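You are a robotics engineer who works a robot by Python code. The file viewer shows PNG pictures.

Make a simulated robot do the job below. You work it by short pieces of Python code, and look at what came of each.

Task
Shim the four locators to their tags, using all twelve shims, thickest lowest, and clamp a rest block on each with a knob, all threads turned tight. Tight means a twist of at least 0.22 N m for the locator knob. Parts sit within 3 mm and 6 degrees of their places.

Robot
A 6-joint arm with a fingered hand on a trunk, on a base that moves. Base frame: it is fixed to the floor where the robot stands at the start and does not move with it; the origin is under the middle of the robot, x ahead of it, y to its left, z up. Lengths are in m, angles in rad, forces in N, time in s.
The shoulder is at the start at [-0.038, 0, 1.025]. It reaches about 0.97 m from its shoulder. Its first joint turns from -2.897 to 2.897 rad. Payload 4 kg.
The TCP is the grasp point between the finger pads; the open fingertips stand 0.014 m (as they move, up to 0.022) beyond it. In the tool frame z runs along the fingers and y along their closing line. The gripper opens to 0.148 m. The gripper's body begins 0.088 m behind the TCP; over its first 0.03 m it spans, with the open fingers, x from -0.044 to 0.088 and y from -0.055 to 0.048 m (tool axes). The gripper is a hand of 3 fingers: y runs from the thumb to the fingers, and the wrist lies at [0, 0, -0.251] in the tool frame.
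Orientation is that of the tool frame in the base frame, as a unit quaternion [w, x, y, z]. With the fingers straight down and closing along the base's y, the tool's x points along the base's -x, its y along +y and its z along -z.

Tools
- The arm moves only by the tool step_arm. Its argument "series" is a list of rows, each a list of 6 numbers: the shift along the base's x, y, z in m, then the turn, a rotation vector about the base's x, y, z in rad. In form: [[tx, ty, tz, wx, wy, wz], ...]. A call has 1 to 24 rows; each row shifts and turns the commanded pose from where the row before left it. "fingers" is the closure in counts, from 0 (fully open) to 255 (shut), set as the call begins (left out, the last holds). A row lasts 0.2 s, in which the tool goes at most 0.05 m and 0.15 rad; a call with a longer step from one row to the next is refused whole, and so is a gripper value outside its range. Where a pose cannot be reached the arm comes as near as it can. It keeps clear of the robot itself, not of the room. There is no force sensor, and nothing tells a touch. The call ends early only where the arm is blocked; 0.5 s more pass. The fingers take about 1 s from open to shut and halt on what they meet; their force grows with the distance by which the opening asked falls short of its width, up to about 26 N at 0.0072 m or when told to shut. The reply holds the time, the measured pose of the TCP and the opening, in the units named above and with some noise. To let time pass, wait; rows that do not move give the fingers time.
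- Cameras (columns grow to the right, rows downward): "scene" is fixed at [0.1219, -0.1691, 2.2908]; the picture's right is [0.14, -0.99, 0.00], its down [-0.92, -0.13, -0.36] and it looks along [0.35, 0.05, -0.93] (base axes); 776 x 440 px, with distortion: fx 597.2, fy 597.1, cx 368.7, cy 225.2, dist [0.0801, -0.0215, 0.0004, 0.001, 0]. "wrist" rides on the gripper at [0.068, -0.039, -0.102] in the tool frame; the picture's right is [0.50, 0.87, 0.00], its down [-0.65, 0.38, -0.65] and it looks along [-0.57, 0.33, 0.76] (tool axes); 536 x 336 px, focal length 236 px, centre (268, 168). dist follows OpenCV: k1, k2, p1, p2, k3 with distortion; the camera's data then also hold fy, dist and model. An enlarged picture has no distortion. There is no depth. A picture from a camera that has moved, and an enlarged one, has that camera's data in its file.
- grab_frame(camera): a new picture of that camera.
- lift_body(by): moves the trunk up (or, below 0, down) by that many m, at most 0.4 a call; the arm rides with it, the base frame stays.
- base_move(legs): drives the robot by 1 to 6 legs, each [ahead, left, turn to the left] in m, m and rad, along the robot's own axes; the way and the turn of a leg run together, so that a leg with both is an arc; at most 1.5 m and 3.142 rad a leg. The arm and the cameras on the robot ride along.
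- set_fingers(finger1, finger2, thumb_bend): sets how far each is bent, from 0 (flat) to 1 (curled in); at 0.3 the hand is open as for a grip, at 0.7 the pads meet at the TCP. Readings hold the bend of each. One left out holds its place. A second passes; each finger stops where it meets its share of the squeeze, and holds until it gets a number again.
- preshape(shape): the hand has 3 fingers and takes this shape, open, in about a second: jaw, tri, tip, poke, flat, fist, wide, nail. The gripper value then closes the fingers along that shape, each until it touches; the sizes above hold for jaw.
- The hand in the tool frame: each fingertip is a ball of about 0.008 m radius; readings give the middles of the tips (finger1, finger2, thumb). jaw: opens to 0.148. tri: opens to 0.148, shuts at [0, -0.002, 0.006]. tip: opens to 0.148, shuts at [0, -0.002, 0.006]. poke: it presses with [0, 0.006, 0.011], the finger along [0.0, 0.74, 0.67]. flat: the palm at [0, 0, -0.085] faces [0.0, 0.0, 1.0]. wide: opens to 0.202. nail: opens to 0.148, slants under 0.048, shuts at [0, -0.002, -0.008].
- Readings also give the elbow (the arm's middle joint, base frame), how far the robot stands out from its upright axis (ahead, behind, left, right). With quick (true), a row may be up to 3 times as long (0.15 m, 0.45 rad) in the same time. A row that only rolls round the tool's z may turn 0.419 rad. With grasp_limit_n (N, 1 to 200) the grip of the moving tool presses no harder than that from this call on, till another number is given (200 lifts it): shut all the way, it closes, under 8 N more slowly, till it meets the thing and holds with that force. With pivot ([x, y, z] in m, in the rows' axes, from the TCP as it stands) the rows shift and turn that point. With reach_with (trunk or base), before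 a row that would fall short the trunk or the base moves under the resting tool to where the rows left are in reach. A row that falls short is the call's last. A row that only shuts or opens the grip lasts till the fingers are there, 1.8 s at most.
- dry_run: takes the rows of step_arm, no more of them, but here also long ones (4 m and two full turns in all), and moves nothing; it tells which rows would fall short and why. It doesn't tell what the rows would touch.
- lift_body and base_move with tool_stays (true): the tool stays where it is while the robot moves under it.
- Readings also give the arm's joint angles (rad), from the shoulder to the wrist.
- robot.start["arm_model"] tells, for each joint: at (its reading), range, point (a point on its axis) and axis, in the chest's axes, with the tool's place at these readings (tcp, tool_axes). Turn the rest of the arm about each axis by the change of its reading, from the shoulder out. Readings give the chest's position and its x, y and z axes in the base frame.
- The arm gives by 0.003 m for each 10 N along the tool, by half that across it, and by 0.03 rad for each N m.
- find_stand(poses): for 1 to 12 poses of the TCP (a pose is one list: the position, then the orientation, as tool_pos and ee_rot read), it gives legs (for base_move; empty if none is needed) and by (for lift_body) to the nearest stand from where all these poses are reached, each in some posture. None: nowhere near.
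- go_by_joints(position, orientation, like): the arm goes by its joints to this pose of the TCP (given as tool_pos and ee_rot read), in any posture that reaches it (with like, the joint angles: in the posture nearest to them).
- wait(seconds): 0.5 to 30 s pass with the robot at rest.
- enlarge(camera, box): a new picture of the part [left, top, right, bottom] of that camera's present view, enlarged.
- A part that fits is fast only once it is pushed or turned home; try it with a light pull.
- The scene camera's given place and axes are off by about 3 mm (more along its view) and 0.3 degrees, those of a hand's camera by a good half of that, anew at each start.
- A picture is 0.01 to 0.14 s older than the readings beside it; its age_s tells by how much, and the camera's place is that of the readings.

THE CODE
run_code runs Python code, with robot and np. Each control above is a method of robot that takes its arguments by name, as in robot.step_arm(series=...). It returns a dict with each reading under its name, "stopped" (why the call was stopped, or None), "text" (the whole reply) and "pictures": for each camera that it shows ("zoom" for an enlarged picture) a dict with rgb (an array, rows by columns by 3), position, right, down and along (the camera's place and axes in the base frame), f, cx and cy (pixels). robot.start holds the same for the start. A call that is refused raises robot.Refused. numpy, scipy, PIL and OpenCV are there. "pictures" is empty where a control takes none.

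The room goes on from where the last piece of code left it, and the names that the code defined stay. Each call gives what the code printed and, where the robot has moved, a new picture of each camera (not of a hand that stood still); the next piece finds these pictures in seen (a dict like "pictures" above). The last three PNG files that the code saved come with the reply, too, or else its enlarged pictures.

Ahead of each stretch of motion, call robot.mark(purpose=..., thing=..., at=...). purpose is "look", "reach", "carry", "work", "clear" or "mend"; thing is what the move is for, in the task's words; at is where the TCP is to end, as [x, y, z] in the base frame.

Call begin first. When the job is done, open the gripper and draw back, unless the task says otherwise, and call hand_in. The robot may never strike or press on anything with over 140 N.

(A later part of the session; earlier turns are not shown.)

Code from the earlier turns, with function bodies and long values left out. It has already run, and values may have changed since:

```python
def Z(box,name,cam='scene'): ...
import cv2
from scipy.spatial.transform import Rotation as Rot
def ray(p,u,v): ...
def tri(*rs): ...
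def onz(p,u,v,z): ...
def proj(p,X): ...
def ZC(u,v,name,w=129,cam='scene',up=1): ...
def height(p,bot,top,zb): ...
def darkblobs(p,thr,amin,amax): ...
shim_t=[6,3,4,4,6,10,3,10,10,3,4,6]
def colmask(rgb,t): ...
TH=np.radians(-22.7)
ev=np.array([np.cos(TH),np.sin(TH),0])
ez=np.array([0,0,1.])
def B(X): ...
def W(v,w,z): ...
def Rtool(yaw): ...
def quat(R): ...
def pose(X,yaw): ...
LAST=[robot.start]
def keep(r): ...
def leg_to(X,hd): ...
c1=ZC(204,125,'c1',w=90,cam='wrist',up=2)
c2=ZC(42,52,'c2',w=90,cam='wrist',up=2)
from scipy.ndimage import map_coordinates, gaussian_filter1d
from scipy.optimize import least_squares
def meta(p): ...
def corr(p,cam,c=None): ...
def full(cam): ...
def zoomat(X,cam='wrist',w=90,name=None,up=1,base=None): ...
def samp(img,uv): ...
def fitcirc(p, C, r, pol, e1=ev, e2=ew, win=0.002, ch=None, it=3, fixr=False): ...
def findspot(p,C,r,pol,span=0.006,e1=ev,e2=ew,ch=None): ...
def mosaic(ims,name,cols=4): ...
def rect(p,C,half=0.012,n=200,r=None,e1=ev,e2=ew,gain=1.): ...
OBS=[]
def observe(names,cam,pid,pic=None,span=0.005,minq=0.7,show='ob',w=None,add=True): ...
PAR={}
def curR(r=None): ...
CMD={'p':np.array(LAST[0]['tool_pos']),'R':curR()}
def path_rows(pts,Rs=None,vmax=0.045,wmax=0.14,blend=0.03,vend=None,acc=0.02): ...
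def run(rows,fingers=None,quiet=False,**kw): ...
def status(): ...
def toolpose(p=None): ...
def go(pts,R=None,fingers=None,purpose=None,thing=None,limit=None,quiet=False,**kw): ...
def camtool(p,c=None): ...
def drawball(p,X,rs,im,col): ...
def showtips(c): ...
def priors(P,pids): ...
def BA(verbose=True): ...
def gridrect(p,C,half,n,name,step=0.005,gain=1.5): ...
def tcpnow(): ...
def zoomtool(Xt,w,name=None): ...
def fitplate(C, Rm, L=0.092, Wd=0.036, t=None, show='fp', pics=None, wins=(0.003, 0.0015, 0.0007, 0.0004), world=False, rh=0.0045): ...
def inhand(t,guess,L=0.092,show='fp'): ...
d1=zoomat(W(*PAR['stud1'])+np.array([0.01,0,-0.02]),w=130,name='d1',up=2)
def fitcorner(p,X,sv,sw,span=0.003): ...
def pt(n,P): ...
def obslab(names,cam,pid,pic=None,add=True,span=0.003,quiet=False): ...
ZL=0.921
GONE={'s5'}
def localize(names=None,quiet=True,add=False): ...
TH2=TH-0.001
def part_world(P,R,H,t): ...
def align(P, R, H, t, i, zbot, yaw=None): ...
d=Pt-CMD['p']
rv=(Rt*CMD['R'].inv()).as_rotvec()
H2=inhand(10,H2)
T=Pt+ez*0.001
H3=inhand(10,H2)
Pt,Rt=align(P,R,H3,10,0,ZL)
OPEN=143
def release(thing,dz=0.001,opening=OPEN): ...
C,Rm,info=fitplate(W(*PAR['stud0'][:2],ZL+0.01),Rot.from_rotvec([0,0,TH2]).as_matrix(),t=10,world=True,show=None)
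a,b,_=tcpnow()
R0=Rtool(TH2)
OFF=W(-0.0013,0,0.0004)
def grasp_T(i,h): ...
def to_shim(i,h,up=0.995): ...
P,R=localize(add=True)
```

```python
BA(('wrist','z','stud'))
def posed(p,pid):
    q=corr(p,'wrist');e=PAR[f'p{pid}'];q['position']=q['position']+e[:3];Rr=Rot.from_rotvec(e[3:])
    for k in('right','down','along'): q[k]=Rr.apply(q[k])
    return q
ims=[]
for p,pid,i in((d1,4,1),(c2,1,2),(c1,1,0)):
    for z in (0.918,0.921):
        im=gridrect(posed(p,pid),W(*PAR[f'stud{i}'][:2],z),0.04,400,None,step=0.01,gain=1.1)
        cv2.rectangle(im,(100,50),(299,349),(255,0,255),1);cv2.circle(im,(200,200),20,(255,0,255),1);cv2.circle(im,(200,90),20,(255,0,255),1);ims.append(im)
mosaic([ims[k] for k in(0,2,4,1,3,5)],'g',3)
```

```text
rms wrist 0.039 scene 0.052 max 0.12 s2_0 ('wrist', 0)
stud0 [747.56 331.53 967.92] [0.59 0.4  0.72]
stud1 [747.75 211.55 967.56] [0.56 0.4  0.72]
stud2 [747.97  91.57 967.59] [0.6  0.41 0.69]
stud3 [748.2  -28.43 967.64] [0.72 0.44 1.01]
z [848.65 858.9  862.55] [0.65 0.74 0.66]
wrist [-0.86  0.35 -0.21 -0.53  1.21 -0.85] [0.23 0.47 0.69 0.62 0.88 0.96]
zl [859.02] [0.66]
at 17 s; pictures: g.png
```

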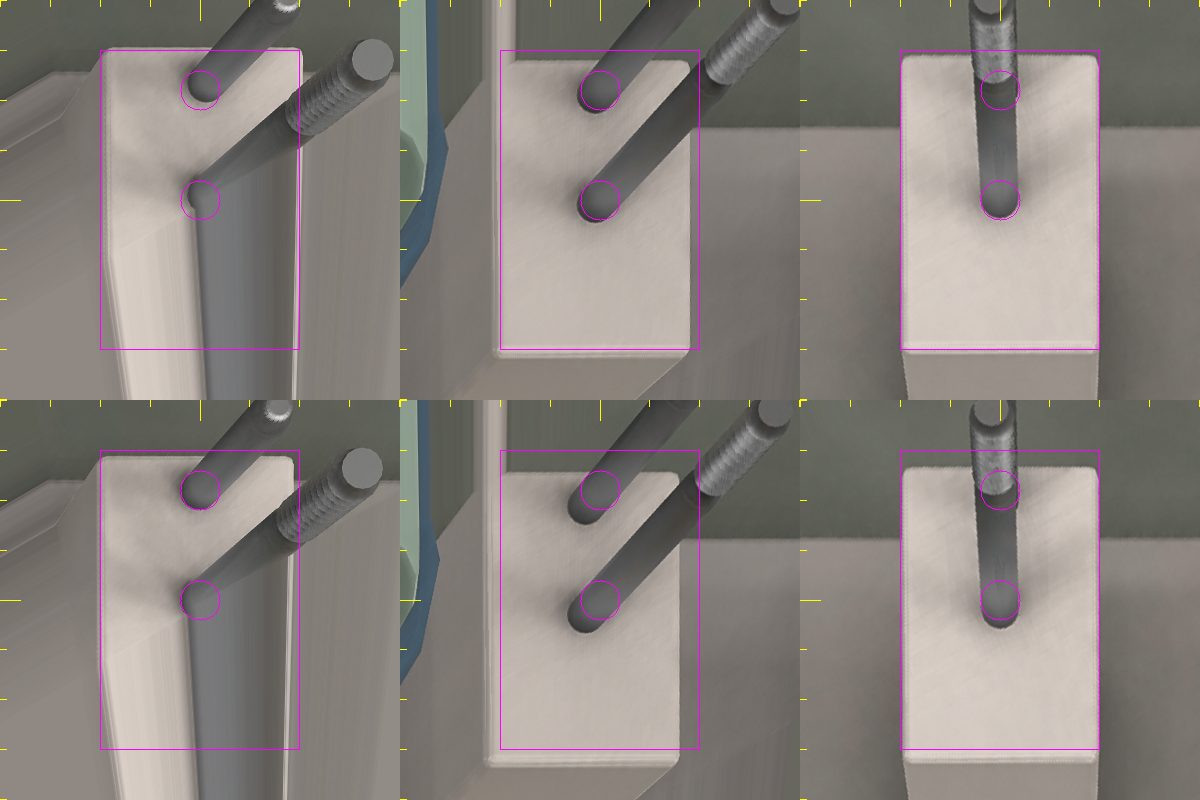

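```python
TAG=[18,15,19,17]; ZP=0.9356; STACK=[10,0,0,0]
def ztop(i): return ZP-TAG[i]/1000+STACK[i]/1000
def descend(i,h,P):
    T=grasp_T(i,h); off=P-CMD['p']; off[:2]*=0.6; off[2]=0.0
    go([T-off],None,None,'reach',f'{shim_t[i]} mm shim',acc=0.009,vend=0.004)
    P,R=localize(); print('grasp err',(B(P-T)*1000).round(2)); return P,R
P,R=descend(4,0.0045,P)
GONE.add('s4')
r=run([[0]*6],fingers=175,grasp_limit_n=15)
H=inhand(6,[0,-0.0085,0.0042])
```

```text
t 17.8 tcp [517.4 252.8 857.8] err [-0.1 -0.7 -1.1] rot err [-4.6  0.2  3.9] w 0.066 tips [[35.1, 21.1, 5.5], [-34.8, 19.9, 6.2], [0.2, -41.3, 5.5]] q7 -1.066
loc ['s0_0', 's2_1', 's3_-1', 's3_0', 's3_1', 's4_-1', 's4_0', 's4_1', 'k2', 'L02', 'L03', 'L10', 'L11', 'L20', 'L21'] res max 0.10 sd [0.06 0.07 0.1 ] corr [-0.09 -0.36  0.08] tcp [517.84 252.89 858.05] vs cmd [ 0.35 -0.62 -0.8 ]
grasp err [-0.09 -0.4  -0.8 ]
t 19.3 tcp [517.3 252.7 857.7] err [-0.1 -0.8 -1.2] rot err [-4.2  0.4  4.2] w 0.0451 tips [[19.7, 12.5, 4.0], [-19.5, 14.1, 4.5], [-0.2, -31.2, 5.1]] q7 -1.068
in hand [-0.22 -6.72  2.89] rot deg [-1.11  0.19 -0.15] n 319 inl 298 (holes 180) rms 0.035 bias [-0.03 -0.1 ]
at 19 s; pictures: scene, wrist, fp.png
```

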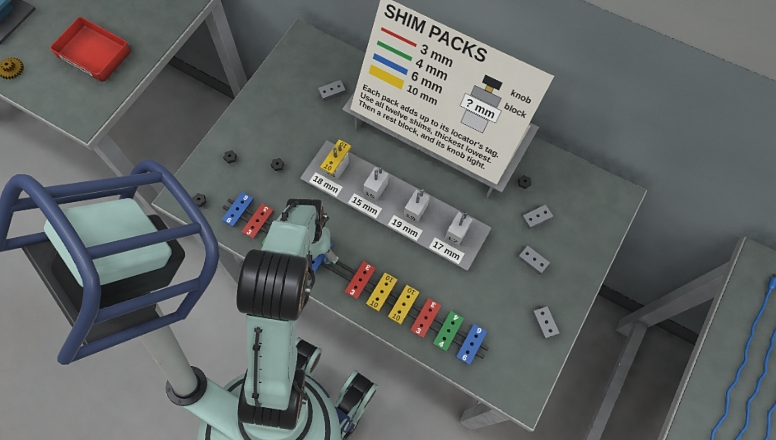

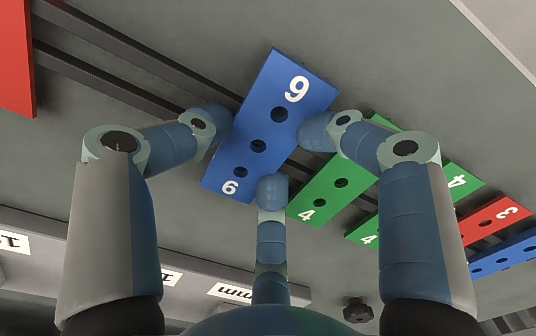

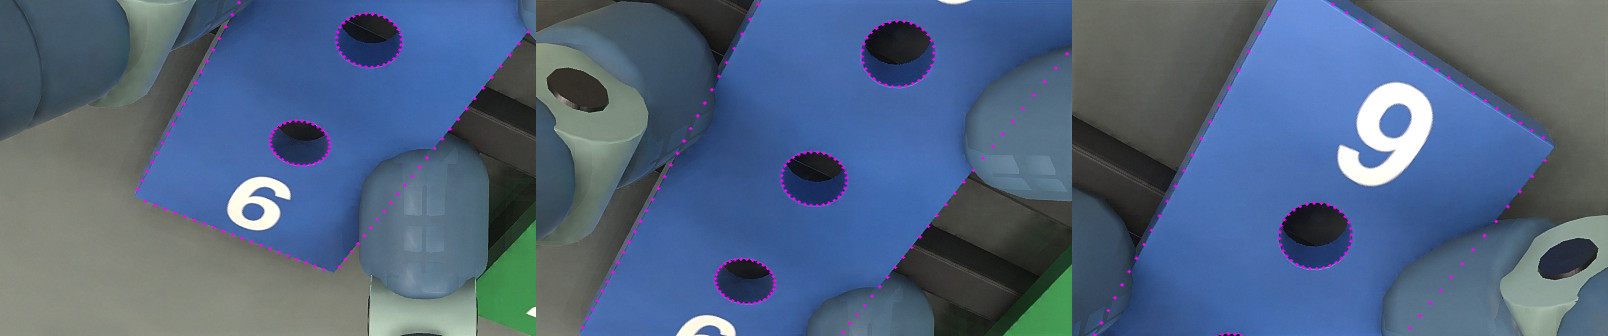

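```python
tips=np.array(LAST[0]['fingertips']);ims=[]
for k in (2,1,0):
    p=zoomtool(tips[k],90);im=np.clip(p['rgb']*1.5,0,255).astype(np.uint8);q=camtool(p);drawball(q,tips[k],(0.008,),im,(255,0,255))
    for s in(-1,1):
        uv=proj(q,H[0]+np.array([[-.046,s*.018],[.046,s*.018]])@H[1][:,:2].T);cv2.line(im,tuple(uv[0].astype(int)),tuple(uv[1].astype(int)),(255,255,0),1)
    ims.append(im)
mosaic(ims,'g',3);print(LAST[0]['bend'])
```

```text
[0.62, 0.62, 0.57]
at 19 s; pictures: g.png
```

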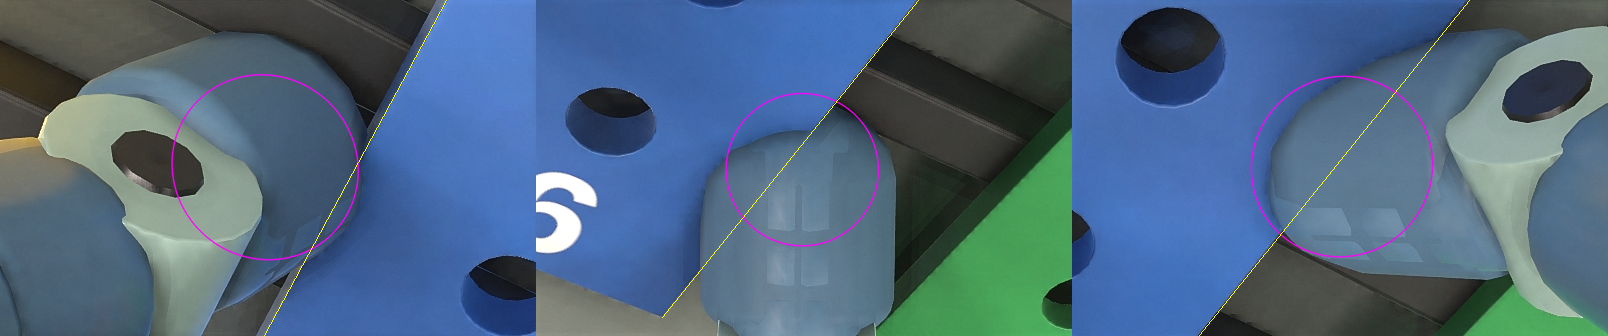

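```python
st=PAR['stud1']
robot.mark(purpose='carry',thing='6 mm shim',at=[float(a) for a in W(st[0],st[1]+0.007,0.98)])
r=run([[0,0,0.004,0,0,0],[0,0,0.008,0,0,0]])
H=inhand(6,H)
```

```text
t 20.2 tcp [517.6 252.9 868.7] err [ 0.1 -0.6 -2.2] rot err [-4.   2.   4.9] w 0.0457 tips [[26.4, 14.6, 5.9], [-26.1, 14.6, 5.6], [-0.1, -30.6, 6.5]] q7 -1.07
in hand [ 2.21 -7.85 -1.36] rot deg [-1.    4.83 -2.12] n 84 inl 42 (holes 31) rms 0.050 bias [-0.21 -0.  ]
at 20 s; pictures: scene, wrist, fp.png
```

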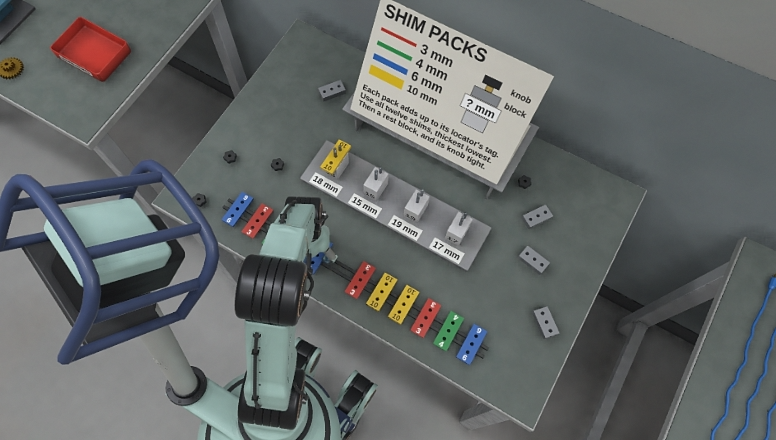

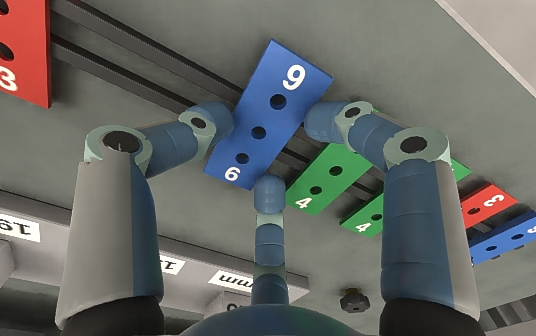

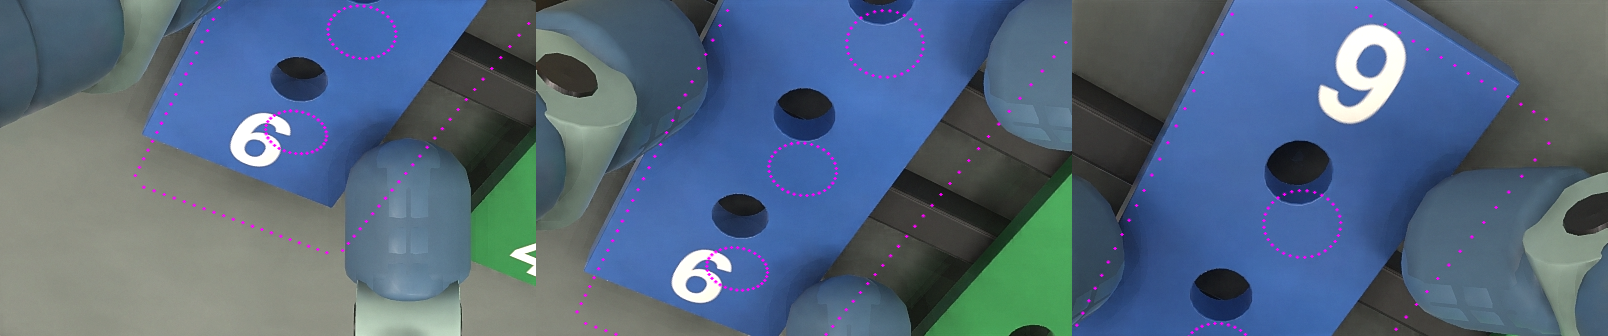

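```python
def shim_on_rails(i,P,R,show=None):
    g=PAR[f's{i}']; t=shim_t[i]
    Cg=R.inv().apply(W(g[0],g[1],PAR['z'][0]+t/1000)-P); Rg=R.inv().as_matrix()@Rot.from_rotvec([0,0,TH+g[2]+np.pi]).as_matrix()
    C,Rm=inhand(t,(Cg,Rg),show=show); top=B(P+R.apply(C)); print('shim top',(top*1000).round(2),np.degrees(B(Rot.from_matrix(R.as_matrix()@Rm@np.diag([-1,-1,1.])).as_rotvec())).round(2)); return top
P,R=localize(); PAR['s4'][1]+=0.0015
OBS[:]=[o for o in OBS]; s4_old=PAR['s4'].copy()
top=shim_on_rails(4,P,R)
T=W(top[0],top[1]+0.0085,PAR['z'][0]+0.004+0.0057)
d=T-P; 
robot.mark(purpose='mend',thing='6 mm shim',at=[float(a) for a in T])
r=run([[d[0]/2,d[1]/2,0,0,0,0],[d[0]/2,d[1]/2,0,0,0,0],[0,0,d[2]*0.6,0,0,0],[0,0,d[2]*0.4-0.0005,0,0,0]],fingers=OPEN)
P,R=localize(); print('grasp err',(B(P-T)*1000).round(2))
r=keep(robot.set_fingers(finger1=0.60,finger2=0.60,thumb_bend=0.68)); status(); print(r['bend'],r['stopped'])
H=inhand(6,[0,-0.006,0.0035])
```

```text
loc ['s0_-1', 's0_0', 's1_-1', 's2_1', 's3_0', 's3_1', 'L02', 'L03', 'L10', 'L11', 'L20', 'L21'] res max 0.10 sd [0.07 0.13 0.09] corr [ 1.02  0.53 -0.03] tcp [517.09 253.34 869.99] vs cmd [-0.4  -0.16 -0.86]
in hand [ 0.26 -7.06 15.35] rot deg [-0.27 -0.05 -0.57] n 348 inl 325 (holes 188) rms 0.039 bias [-0.02 -0.09]
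shim top [516.84 246.22 854.67] [  0.01   0.04 -21.96]
t 21.9 tcp [516.7 254.2 859. ] err [-0.5 -0.7  0.3] rot err [-5.   0.   2.9] w 0.0643 tips [[34.5, 19.7, 5.8], [-34.8, 19.6, 5.9], [-1.1, -40.4, 6.3]] q7 -1.059
loc ['s0_-1', 's0_0', 's2_1', 's3_-1', 's3_0', 's3_1', 'k2', 'L02', 'L03', 'L10', 'L11', 'L20', 'L21'] res max 0.15 sd [0.07 0.09 0.12] corr [ 0.11  0.54 -0.2 ] tcp [516.37 254.65 859.26] vs cmd [-0.87 -0.23  0.54]
grasp err [-0.47 -0.07  0.9 ]
t 23.2 tcp [515.8 256.1 856.9] err [-1.4  1.2 -1.8] rot err [-5.9  1.   6.2] w 0.0387 tips [[21.6, 13.1, 5.8], [-21.2, 12.7, 5.3], [0.3, -36.6, 9.4]] q7 -1.058
[0.61, 0.61, 0.58] None
in hand [ 1.25 -6.43  1.64] rot deg [ 7.73 -0.88  1.17] n 72 inl 39 (holes 22) rms 0.049 bias [-0.   -0.34]
at 23 s; pictures: scene, wrist, fp.png
```

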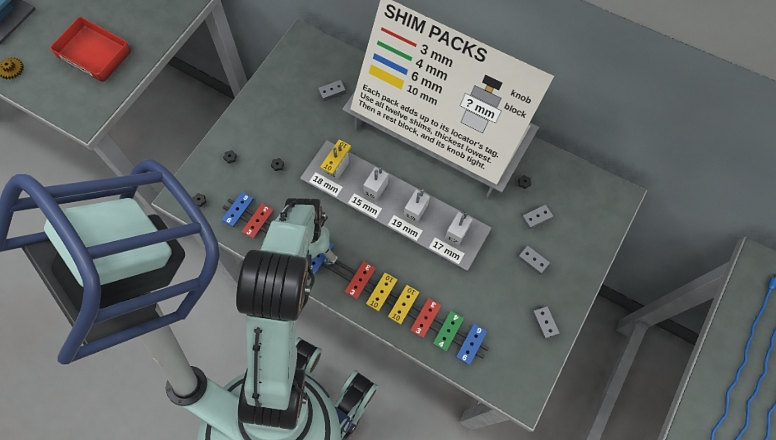

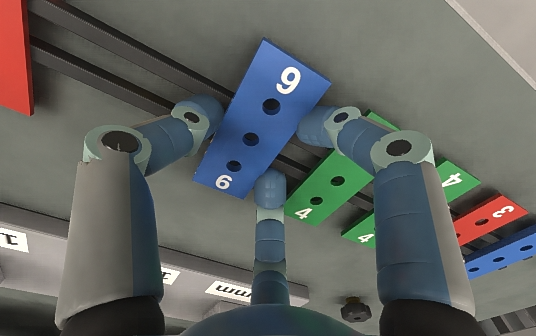

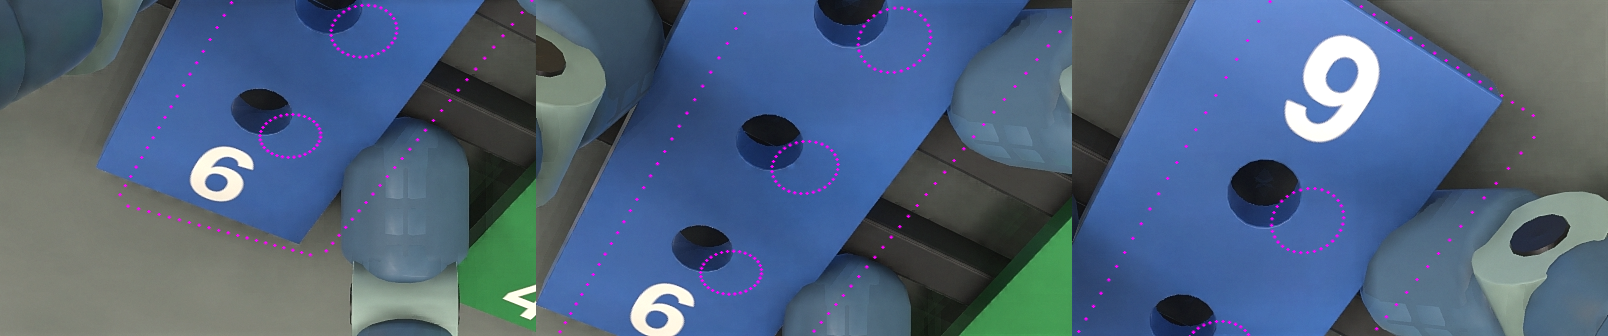

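```python
def coarse(t,guess,L=0.092,span=0.009):
    # search x,y of the three holes on the guessed plane
    p=zoomtool(np.array(guess),220);q=camtool(p);img=q['rgb'].astype(float).max(2)
    a=np.linspace(0,2*np.pi,24,endpoint=False);D=np.stack([np.cos(a),np.sin(a),0*a],1)
    best=(-1e9,)
    for dz in (-0.004,-0.002,0,0.002,0.004):
        g=np.arange(-span,span+1e-9,0.0005);Cs=np.array(guess)+np.stack(np.meshgrid(g,g,[dz],indexing='ij'),-1)[:,:,0]
        sc=0
        for k in(-1,0,1):
            c=Cs[:,:,None,:]+np.array([0.022*k,0,0]); d=samp(img,proj(q,c+D*0.0053))-samp(img,proj(q,c+D*0.0037)); sc=sc+(np.sign(d)*np.sqrt(np.abs(d))).mean(2)
        k=np.unravel_index(sc.argmax(),sc.shape)
        if sc[k]-abs(dz)*100>best[0]: best=(sc[k]-abs(dz)*100,Cs[k])
    return best[1]
H=inhand(6,coarse(6,[0,-0.011,0.004]),show=None)
robot.mark(purpose='carry',thing='6 mm shim',at=[float(a) for a in W(st[0],st[1]+0.012,0.98)])
r=run([[0,0,0.004,0,0,0],[0,0,0.008,0,0,0]])
H=inhand(6,coarse(6,H[0]))
```

```text
in hand [  0.53 -11.66   4.77] rot deg [-0.4  -0.   -0.14] n 332 inl 297 (holes 162) rms 0.044 bias [-0.03 -0.09]
t 24.1 tcp [517.  253.2 869.6] err [-0.2 -1.6 -1.1] rot err [-5.1  1.5  3.1] w 0.0391 tips [[21.1, 13.9, 6.1], [-22.7, 13.9, 6.0], [0.7, -36.2, 8.7]] q7 -1.066
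in hand [ -0.65 -10.58  15.93] rot deg [-0.33 -0.09  0.48] n 344 inl 313 (holes 170) rms 0.039 bias [-0.02 -0.1 ]
at 24 s; pictures: scene, wrist, fp.png
```

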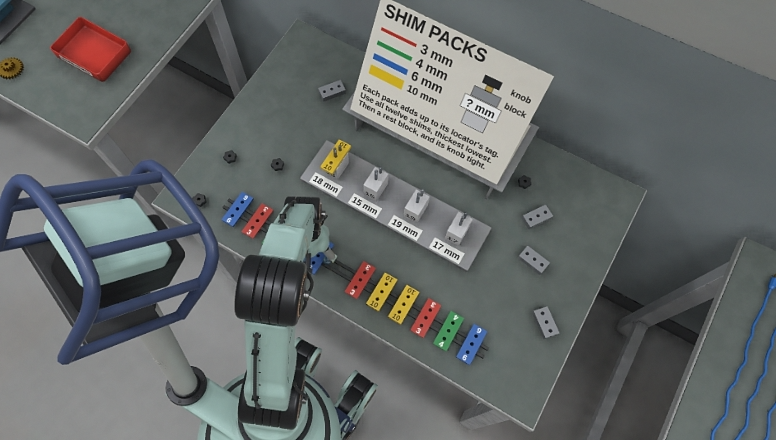

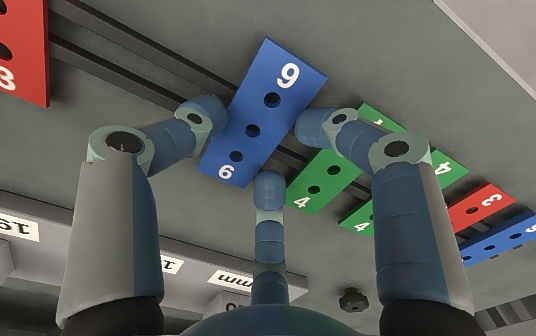

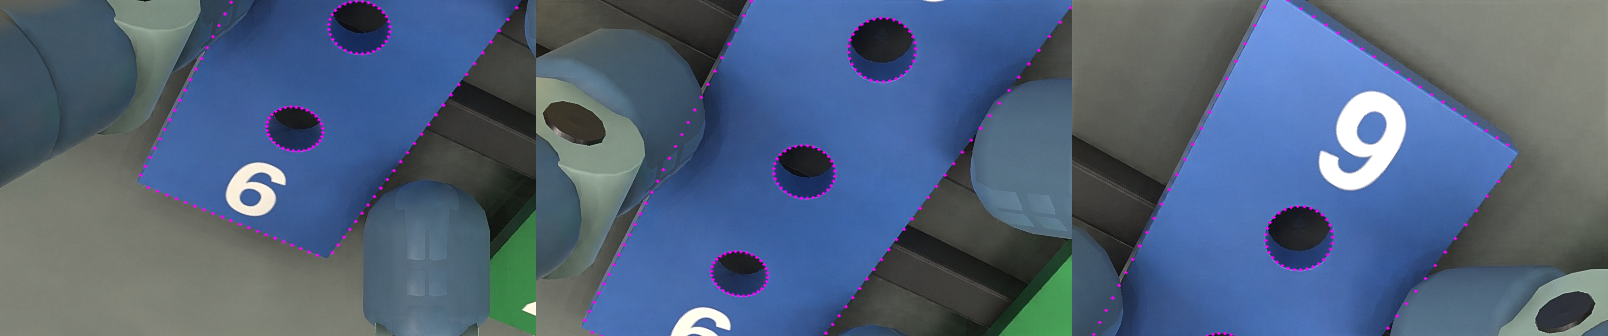

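```python
P,R=localize(); top=B(P+R.apply(H[0])); print(top)
T=W(top[0],top[1]+0.009,PAR['z'][0]+0.0046+0.006)
d=T-P; 
robot.mark(purpose='mend',thing='6 mm shim',at=[float(a) for a in T])
r=run([[d[0]/2,d[1]/2,0,0,0,0],[d[0]/2,d[1]/2,0,0,0,0],[0,0,d[2]*0.6,0,0,0],[0,0,d[2]*0.4-0.001,0,0,0]],fingers=OPEN)
P,R=localize(); print('grasp err',(B(P-T)*1000).round(2))
r=run([[0]*6],fingers=255,grasp_limit_n=10); print(r['bend'])
H=inhand(6,coarse(6,[0,-0.008,0.004]))
```

```text
loc ['s0_-1', 's0_0', 's1_-1', 's3_0', 's3_1', 'L02', 'L03', 'L10', 'L11', 'L20', 'L21'] res max 0.05 sd [0.07 0.1  0.08] corr [-0.82 -0.18  0.34] tcp [516.5  254.57 870.54] vs cmd [-0.74 -0.31 -0.17]
[0.5172 0.2439 0.8547]
t 25.5 tcp [517.6 252.7 856.2] err [-0.3 -0.5 -2.2] rot err [-5.7 -0.5  1.9] w 0.0641 tips [[34.9, 20.0, 6.1], [-34.3, 19.8, 5.9], [0.5, -40.2, 6.1]] q7 -1.066
loc ['s0_0', 's1_-1', 's2_1', 's3_-1', 's3_0', 's3_1', 'k2', 'L02', 'L03', 'L10', 'L11', 'L20', 'L21'] res max 0.14 sd [0.07 0.12 0.11] corr [-0.65  0.02  1.17] tcp [517.62 253.32 857.76] vs cmd [-0.27  0.1  -0.66]
grasp err [ 0.46  0.41 -1.49]
t 26.6 tcp [517.4 252.2 856.3] err [-0.4 -1.  -2.1] rot err [-6.1 -0.7  3.2] w 0.0473 tips [[27.3, 16.2, 5.6], [-23.8, 15.1, 6.1], [-0.1, -34.8, 6.2]] q7 -1.068
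[0.57, 0.59, 0.56]
in hand [ 0.35 -9.09  3.51] rot deg [-0.35 -0.03  0.84] n 346 inl 326 (holes 181) rms 0.042 bias [-0.02 -0.09]
at 27 s; pictures: scene, wrist, fp.png
```

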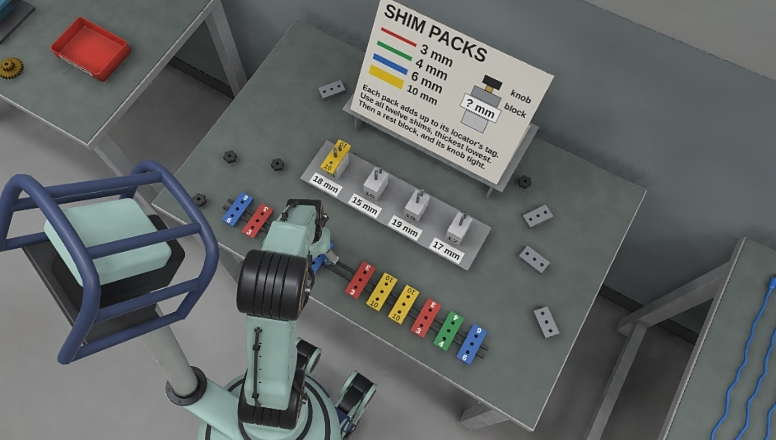

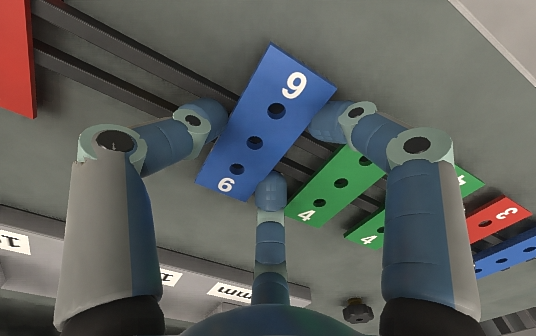

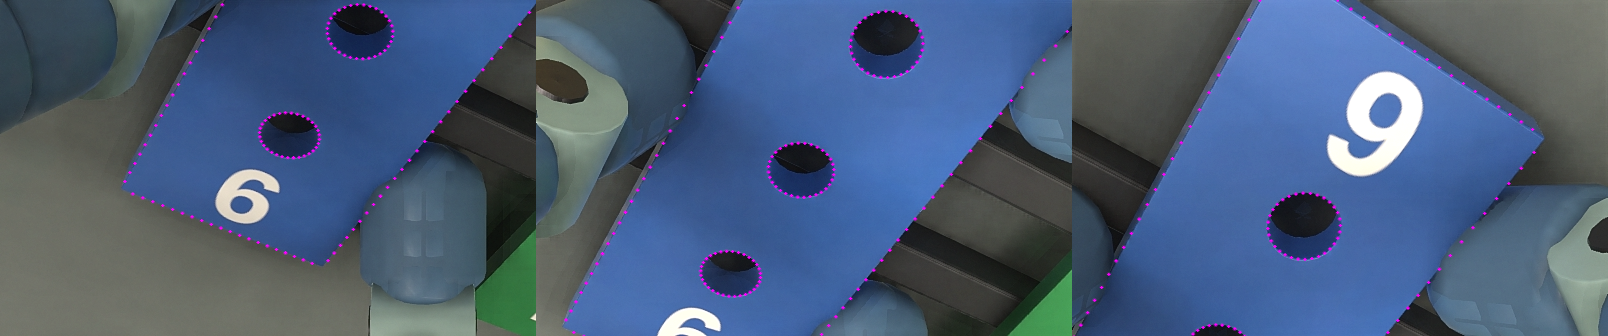

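```python
robot.mark(purpose='carry',thing='6 mm shim',at=[float(a) for a in W(st[0],st[1]+0.009,0.98)])
r=run([[0,0,0.0015,0,0,0],[0,0,0.0005,0,0,0],[0,0,0.001,0,0,0],[0,0,0.003,0,0,0],[0,0,0.006,0,0,0]]); print(r['bend'])
H=inhand(6,coarse(6,H[0]))
```

```text
t 28.1 tcp [516.8 252.6 871.4] err [-1.  -0.6  1. ] rot err [-5.2  0.4  4.9] w 0.0426 tips [[19.6, 13.2, 4.2], [-19.7, 13.5, 4.7], [-0.7, -34.4, 7.3]] q7 -1.073
[0.62, 0.62, 0.57]
in hand [  0.26 -10.25   3.14] rot deg [-2.04  0.4   0.  ] n 318 inl 290 (holes 168) rms 0.048 bias [-0.03 -0.08]
at 28 s; pictures: scene, wrist, fp.png
```

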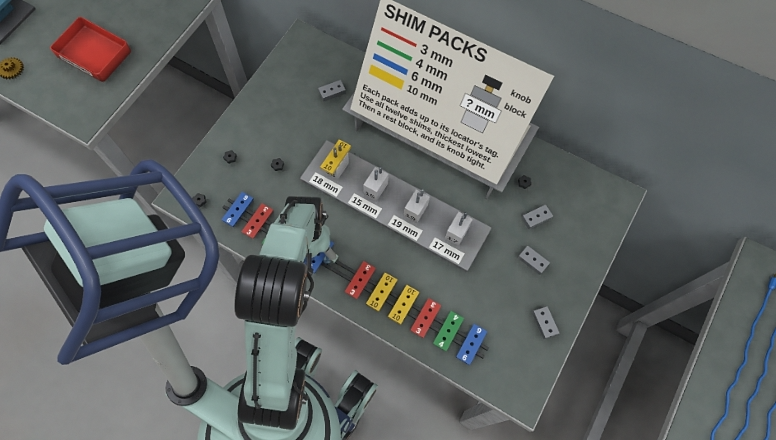

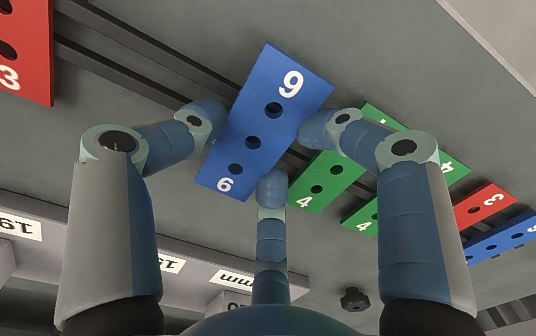

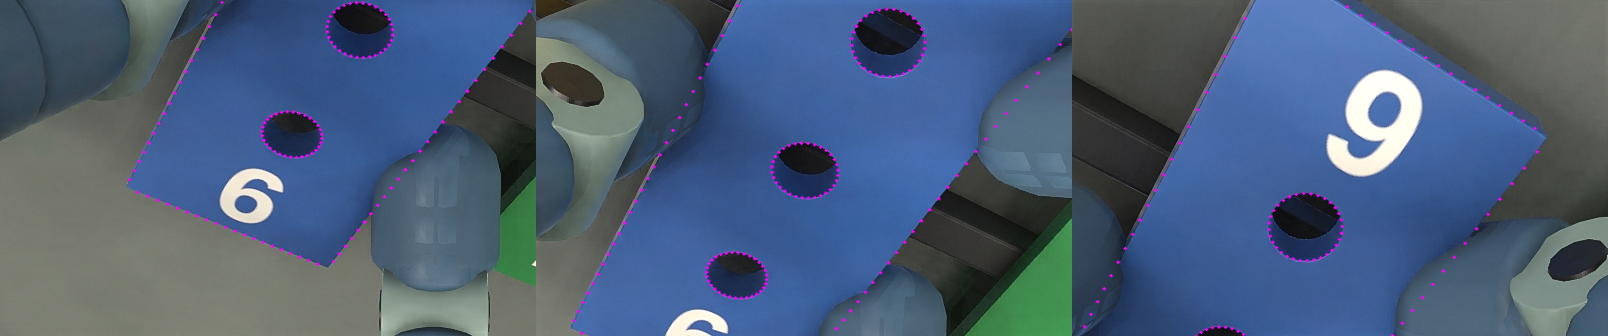

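```python
OFFL=W(-0.0013,-0.0002,0.0)
def goal(H,t,i,zbot,yaw=None):
    C,Rm=H; st=PAR[f'stud{i}']
    Rw=Rot.from_rotvec([0,0,(TH2 if yaw is None else yaw)+np.pi]).as_matrix()
    Rt=Rot.from_matrix(Rw@Rm.T); return W(st[0],st[1],zbot+t/1000)-Rt.apply(C),Rt
def carry(H,t,i,thing,first=0.04):
    Pt,Rt=goal(H,t,i,PAR[f'stud{i}'][2]+0.004); Pt=Pt-OFFL; p=CMD['p'].copy(); b=B(Pt); pb=B(p)
    return go([p+ez*first,W(0.62,0.35*pb[1]+0.65*b[1],b[2]+0.018),Pt+ez*0.016,Pt],Rt,None,'carry',thing,blend=[0.03,0.07,0.014],acc=0.013,vend=0.003)
carry(H,6,1,'6 mm shim')
P,R=localize(add=True);H=inhand(6,H);Pt,Rt=align(P,R,H,6,1,0.97)
```

```text
t 30.6 tcp [749.6 221.7 977.7] err [ 0.3 -0.4 -2.6] rot err [-0.8  4.6  1.9] w 0.0419 tips [[15.4, 14.7, 2.6], [-16.5, 14.1, 3.2], [0.8, -32.4, 6.1]] q7 -1.34
loc ['L00', 'L01', 'L02', 'L03', 'L10', 'L11'] res max 0.08 sd [0.12 0.13 0.23] corr [-0.44 -1.12  1.24] tcp [749.72 221.58 979.44] vs cmd [ 0.42 -0.52 -0.89]
in hand [-0.36 -9.34  2.99] rot deg [-3.57 -0.76  0.64] n 317 inl 257 (holes 158) rms 0.049 bias [-0.07 -0.01]
part underside vs stud top [2.44 0.75 3.24] rot err deg [ 1.49 -0.91 -0.5 ]
at 31 s; pictures: scene, wrist, fp.png
```

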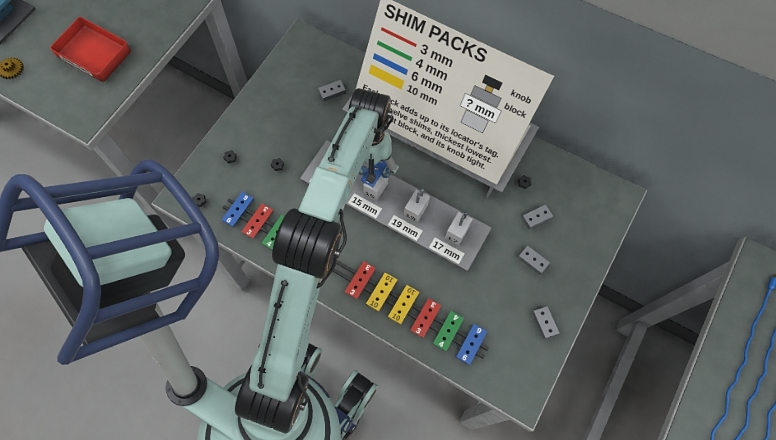

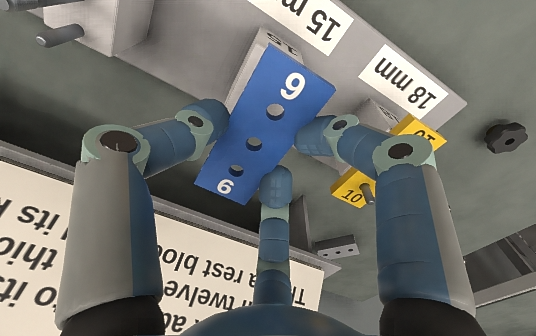

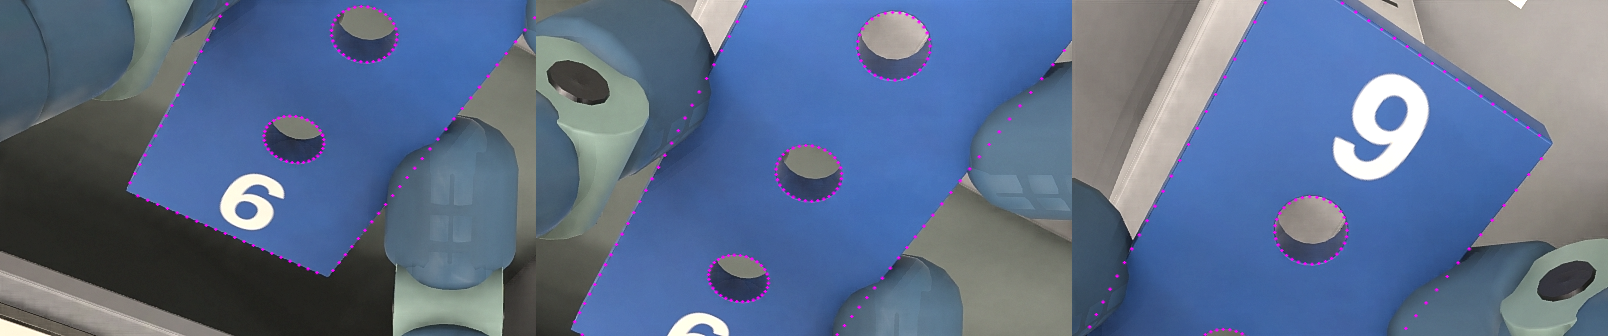

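```python
def fitplate(C,Rm,L=0.092,Wd=0.036,t=None,show='fp',pics=None,wins=(0.003,0.0015,0.0007,0.0004),world=False,rh=0.0045,holes=(-1,0,1)):
    C=np.array(C,float);Rm=np.array(Rm,float)
    if pics is None:
        pics=[(zoomat(C+Rm[:,0]*s,w=135) if world else zoomtool(C+Rm[:,0]*s,135)) for s in (-L*0.33,0,L*0.33)]
    Q=[corr(p,'wrist') if world else camtool(p) for p in pics]; O=Q[0]['position']; oc=(O-C)@Rm
    M=[];N=[];K=[]
    for s in (-1,1):
        zz=-t/1000 if oc[1]*s>Wd/2 else 0
        for x in np.linspace(-L/2+.002,L/2-.002,40): M.append([x,s*Wd/2,zz]);N.append([0,s,0]);K.append(0)
        zz=-t/1000 if oc[0]*s>L/2 else 0
        for y in np.linspace(-Wd/2+.002,Wd/2-.002,20): M.append([s*L/2,y,zz]);N.append([s,0,0]);K.append(1)
    for k in holes:
        for a in np.linspace(0,2*np.pi,32,endpoint=False): M.append([k*.022+rh*np.cos(a),rh*np.sin(a),0]);N.append([-np.cos(a),-np.sin(a),0]);K.append(2)
    M=np.array(M);N=np.array(N);K=np.array(K)
    for wn in wins:
        obs=[]
        for q in Q:
            img=q['rgb'].astype(float);H,Wi=img.shape[:2]
            rs=np.linspace(-wn-.0008,wn+.0008,81); xy=M[:,None,:]+N[:,None,:]*rs[None,:,None]
            uv=proj(q,C+xy@Rm.T); inside=((uv[...,0]>1)&(uv[...,0]<Wi-1)&(uv[...,1]>1)&(uv[...,1]<H-1)).all(1)
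            I=np.stack([samp(img[...,c],uv) for c in range(3)],-1)
            G=np.linalg.norm(gaussian_filter1d(I,max(1,0.0001/(rs[1]-rs[0])),axis=1,order=1),axis=2); G[:,np.abs(rs)>wn]=0
            for i in np.where(inside)[0]:
                g=G[i]; pk=[j for j in range(1,80) if g[j]>=g[j-1] and g[j]>g[j+1] and g[j]>0.3*g.max() and g[j-1]>0 and g[j+1]>0]
                if not pk or g.max()*0.0001/(rs[1]-rs[0])<1.0: continue
                low=M[i,2]<0; j=pk[-1] if low else pk[0]
                col=I[i,max(0,j-int((0.0003 if low else 0.0005)/(rs[1]-rs[0])))]
                if t in(3,4,6,10):
                    if not colmask(col*(150/max(col.max(),1)),t) or (t==6 and col[2]/max(col[1],1)<1.42): continue
                elif abs(col[2]-col[0])>0.2*col.max(): continue
                dj=0.5*(g[j-1]-g[j+1])/(g[j-1]-2*g[j]+g[j+1]); s_=rs[j]+dj*(rs[1]-rs[0])
                X=C+Rm@(M[i]+N[i]*s_); d=X-q['position']; obs.append((i,d/np.linalg.norm(d)))
        ii=np.array([o[0] for o in obs]);D=np.array([o[1] for o in obs])
        def f(x):
            R2=Rot.from_rotvec(x[3:6]).as_matrix()@Rm;C2=C+x[:3]
            X=O+D*(((C2-O)@R2[:,2]+M[ii,2])/(D@R2[:,2]))[:,None]; xy=(X-C2)@R2
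            e=((xy-M[ii])*N[ii]).sum(1); h=K[ii]==2
            cx=np.round(M[ii,0]/.022)*.022; e[h]=rh-np.hypot(xy[h,0]-cx[h],xy[h,1])
            return np.concatenate([(e-x[6]*h-x[7]*~h)*1000,x[6:]*1000*3,x[:3]*100*(wn>0.002),x[3:6]*10*(wn>0.002)])
        o=least_squares(f,np.zeros(8),loss='cauchy',f_scale=max(0.06,wn*1000/8),x_scale=[1e-3]*3+[1e-2]*3+[1e-4]*2)
        C=C+o.x[:3];Rm=Rot.from_rotvec(o.x[3:6]).as_matrix()@Rm
    e=o.fun[:len(ii)]; inl=np.abs(e)<0.12
    info='n %d inl %d (holes %d) rms %.3f bias %s'%(len(e),inl.sum(),(inl&(K[ii]==2)).sum(),np.sqrt((e[inl]**2).mean()),(o.x[6:]*1000).round(2))
    FQ[0]=(inl.sum(),inl.mean())
    if show:
        ims=[]
        for q in Q:
            im=np.clip(q['rgb']*1.3,0,255).astype(np.uint8)
            for u,v in proj(q,C+M@Rm.T): cv2.circle(im,(int((u-.5)*16),int((v-.5)*16)),16,(255,0,255),-1,cv2.LINE_AA,4)
            ims.append(im)
        mosaic(ims,show,3)
    return C,Rm,info
FQ=[None]
H=inhand(6,H);H=inhand(6,H);Pt,Rt=align(P,R,H,6,1,0.97)
```

```text
in hand [-0.23 -9.39  2.78] rot deg [-3.64 -0.68  0.53] n 263 inl 230 (holes 163) rms 0.046 bias [-0.06 -0.04]
in hand [-0.25 -9.39  2.82] rot deg [-3.62 -0.69  0.55] n 265 inl 226 (holes 157) rms 0.046 bias [-0.06 -0.03]
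part underside vs stud top [2.32 0.71 3.41] rot err deg [ 1.54 -0.84 -0.41]
at 31 s; pictures: fp.png
```

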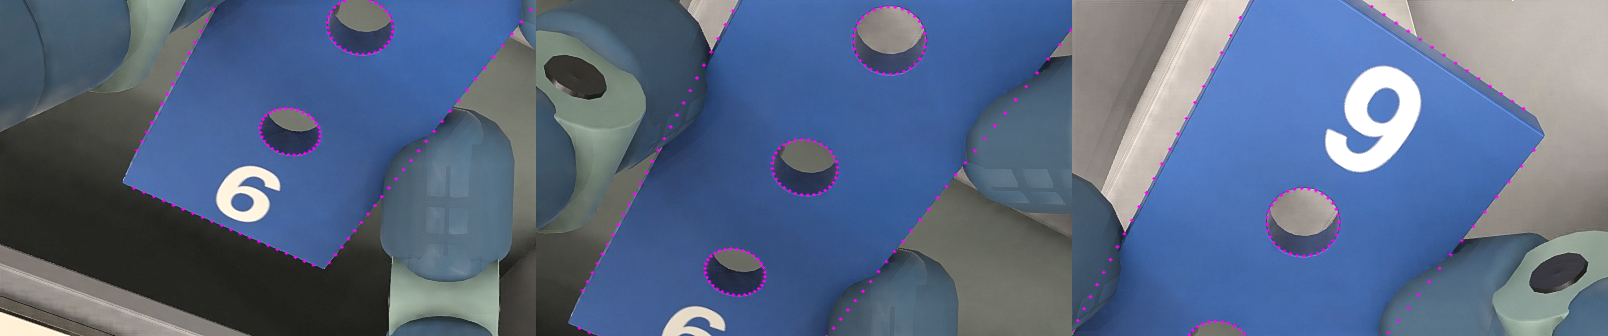

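```python
def moved(Ha,Hb): return np.linalg.norm(Ha[0]-Hb[0])*1000,np.degrees(Rot.from_matrix(Ha[1]@Hb[1].T).magnitude())
def enter(P,R,H,t,i,thing,L=0.092,depth=0.006,yaw=None):
    zt=PAR[f'stud{i}'][2]; bot,_=part_world(P,R,H,t)
    Pt,Rt=align(P,R,H,t,i,bot[2],yaw); d=Pt-CMD['p']; rv=(Rt*CMD['R'].inv()).as_rotvec(); gap=bot[2]-zt
    robot.mark(purpose='carry',thing=thing,at=[float(a) for a in Pt-ez*(bot[2]-ztop(i))])
    g=max(gap-0.0015,0)
    run([[d[0],d[1],d[2]-g*0.5,*map(float,rv)],[0,0,-g*0.5-0.0005,0,0,0],[0,0,-0.003,0,0,0],[0,0,-(gap-g+depth-0.0035),0,0,0]])
    P,R=localize();H2=inhand(t,H,L);m=moved(H,H2);print('moved in hand %.2f mm %.2f deg'%m)
    return P,R,H2,m
def slide(P,R,H,t,i,thing,L=0.092,gap=0.0005,yaw=None):
    Pt,Rt=align(P,R,H,t,i,ztop(i)+gap,yaw)
    go([Pt],Rt,None,'carry',thing,vmax=0.009,acc=0.005,vend=0.003)
    P,R=localize();H2=inhand(t,H,L);m=moved(H,H2);bot,_=part_world(P,R,H2,t);print('moved in hand %.2f mm %.2f deg'%m,'gap to seat %.2f'%((bot[2]-ztop(i))*1000),'xy',(B(bot)[:2]-PAR[f'stud{i}'][:2]).round(5)*1000)
    return P,R,H2,bot[2]-ztop(i)
P,R,H,m=enter(P,R,H,6,1,'6 mm shim')
if m[0]<1.0 and m[1]<2: P,R,H,gap=slide(P,R,H,6,1,'6 mm shim',gap=0.0015)
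```

```text
part underside vs stud top [2.32 0.71 3.41] rot err deg [ 1.54 -0.84 -0.41]
t 31.9 tcp [746.9 221.8 967.8] err [-0.2  0.2 -2.9] rot err [ 3.6  0.1 -2.6] w 0.0419 tips [[15.4, 14.7, 2.6], [-16.5, 14.1, 3.2], [0.8, -32.4, 6.1]] q7 -1.319
loc ['k2', 'stud1', 'L00', 'L01', 'L02', 'L03', 'L10', 'L11'] res max 0.18 sd [0.12 0.1  0.17] corr [ 0.65 -1.05 -0.17] tcp [747.   221.99 970.38] vs cmd [-0.03  0.38 -0.3 ]
in hand [-0.52 -9.43  2.91] rot deg [-3.62 -0.68  0.68] n 263 inl 222 (holes 157) rms 0.039 bias [-0.05 -0.02]
moved in hand 0.29 mm 0.13 deg
part underside vs stud top [-0.19  0.88 -5.54] rot err deg [ 0.24 -0.25 -0.43]
t 33.5 tcp [746.  220.8 932.4] err [-1.2  0.   1.7] rot err [ 3.7 -2.1 -2.4] w 0.042 tips [[15.4, 14.7, 2.6], [-16.5, 14.1, 3.2], [0.8, -32.4, 6.1]] q7 -1.325
loc ['L00', 'L01', 'L02', 'L03', 'L10', 'L11'] res max 0.08 sd [0.11 0.12 0.2 ] corr [-0.46 -0.24  1.23] tcp [746.75 220.72 933.8 ] vs cmd [-0.44 -0.04  3.08]
in hand [-0.36 -9.67  2.36] rot deg [-4.31 -0.44  0.51] n 225 inl 198 (holes 123) rms 0.048 bias [-0.16 -0.17]
moved in hand 0.63 mm 0.75 deg gap to seat 5.45 xy [-0.56 -0.54]
at 33 s; pictures: scene, wrist, fp.png
```

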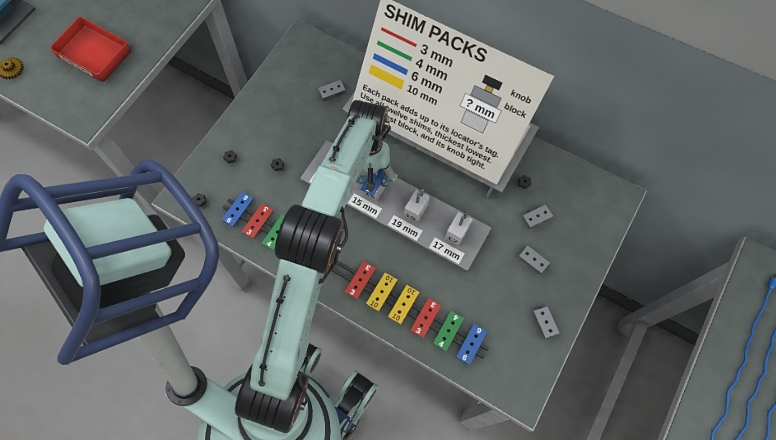

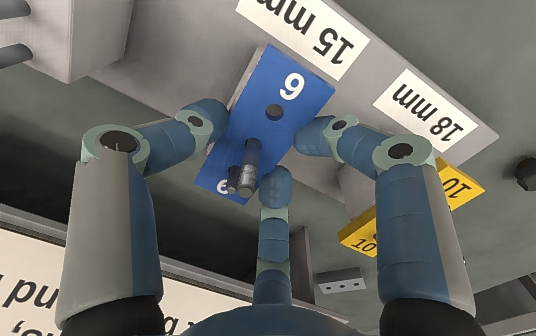

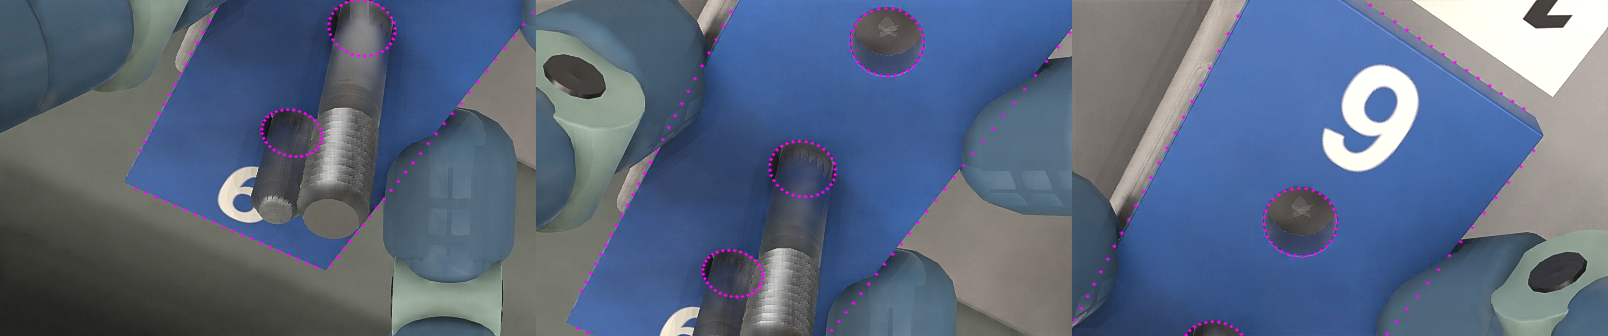

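```python
def seated(i,t,L=0.092):
    P,R=localize(); z=ztop(i)+t/1000; st=PAR[f'stud{i}']
    Cg=R.inv().apply(W(st[0],st[1],z)-P); Rg=R.inv().as_matrix()@Rot.from_rotvec([0,0,TH2+np.pi]).as_matrix()
    C,Rm=inhand(t,(Cg,Rg),L,show='fp'); top=B(P+R.apply(C))
    e=(top-np.array([st[0],st[1],z]))*1000; a=np.degrees(B(Rot.from_matrix(R.as_matrix()@Rm@Rot.from_rotvec([0,0,TH2+np.pi]).as_matrix().T).as_rotvec()))
    print('SEAT error mm',e.round(2),'deg',a.round(2)); ok=np.abs(e).max()<1.2 and np.abs(a[:2]).max()<1.5 and FQ[0][0]>100
    if ok: STACK[i]+=t
    return ok
release('6 mm shim',dz=0.0)
assert seated(1,6)
ALPHA={10:0,6:0,4:-1.5,3:-2.5}; HB={10:0.005,6:0.0034,4:0.003,3:0.003}
def grasp_pose(i):
    t=shim_t[i]; Rg=Rot.from_rotvec(ev*np.radians(ALPHA[t]))*Rtool(TH2)
    g=PAR[f's{i}']; thumb=W(g[0],g[1]-0.026,PAR['z'][0]+HB[t])
    return thumb-Rg.apply([0,-0.035,0.0062]),Rg
OFFS=W(0,-0.0003,-0.0007)
def to_shim(i,up=0.995):
    T,Rg=grasp_pose(i); p=CMD['p'].copy(); b=B(T); pb=B(p); Rg=Rot.from_rotvec(ev*0.005)*Rg
    go([W(pb[0],pb[1],up+0.012),W(0.5*(pb[0]+b[0])-0.02,0.45*pb[1]+0.55*b[1],up),T+ez*0.055-OFFS,T+ez*0.02-OFFS],Rg,OPEN,'reach',f'{shim_t[i]} mm shim',blend=[0.025,0.08,0.03],acc=0.017,vend=0.006)
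    return localize()
def descend(i,P,R):
    T,Rg=grasp_pose(i); off=P-CMD['p']; off=0.6*off+0.4*OFFS; off[2]=OFFS[2]
    go([T-off],(Rg*R.inv())*CMD['R'],None,'reach',f'{shim_t[i]} mm shim',acc=0.009,vend=0.003)
    P,R=localize(); print('grasp err',(B(P-T)*1000).round(2)); return P,R,T
P,R=to_shim(3)
P,R,T=descend(3,P,R)
```

```text
t 34.9 tcp [746.7 220.1 931.2] err [-0.5 -0.7  0.5] rot err [ 3.2  1.6 -1.3] w 0.0661 tips [[35.1, 18.9, 6.3], [-36.0, 21.0, 5.9], [0.9, -41.0, 5.9]] q7 -1.323
loc ['L03', 'L10', 'L11'] res max 0.06 sd [0.13 0.18 0.39] corr [-0.25  0.55 -0.36] tcp [745.91 220.18 931.54] vs cmd [-1.28 -0.58  0.82]
in hand [-1.69 -8.98  5.23] rot deg [-3.89 -0.69  0.6 ] n 231 inl 203 (holes 123) rms 0.039 bias [-0.12 -0.16]
SEAT error mm [-0.1  -0.64  0.27] deg [0.26 0.08 0.19]
t 37.5 tcp [516.6 315.6 876.1] err [-1.3 -0.1 -1.5] rot err [-5.1 -0.1  1.6] w 0.0656 tips [[35.1, 18.9, 6.3], [-36.0, 21.0, 5.9], [0.9, -41.0, 5.9]] q7 -0.859
loc ['s1_1', 's2_-1', 's2_0', 's2_1', 's3_-1', 's3_0', 's3_1', 'k2', 'L00', 'L01', 'L03', 'L12', 'L13'] res max 0.10 sd [0.07 0.09 0.13] corr [0.4  0.54 0.19] tcp [517.1  316.06 877.47] vs cmd [-0.78  0.31 -0.16]
t 38.6 tcp [517.5 315.3 856.5] err [-0.8 -0.1 -1.1] rot err [-2.2  1.7  3.3] w 0.0656 tips [[35.1, 18.9, 6.3], [-36.0, 21.0, 5.9], [0.9, -41.0, 5.9]] q7 -0.852
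loc ['s0_-1', 's1_1', 's2_-1', 's2_0', 's2_1', 's3_-1', 's3_0', 's3_1', 'L00', 'L01'] res max 0.11 sd [0.07 0.08 0.11] corr [ 0.29 -0.14  0.61] tcp [517.47 315.12 857.85] vs cmd [-0.88 -0.26  0.21]
grasp err [-0.41 -0.33  0.91]
at 39 s; pictures: scene, wrist, fp.png
```

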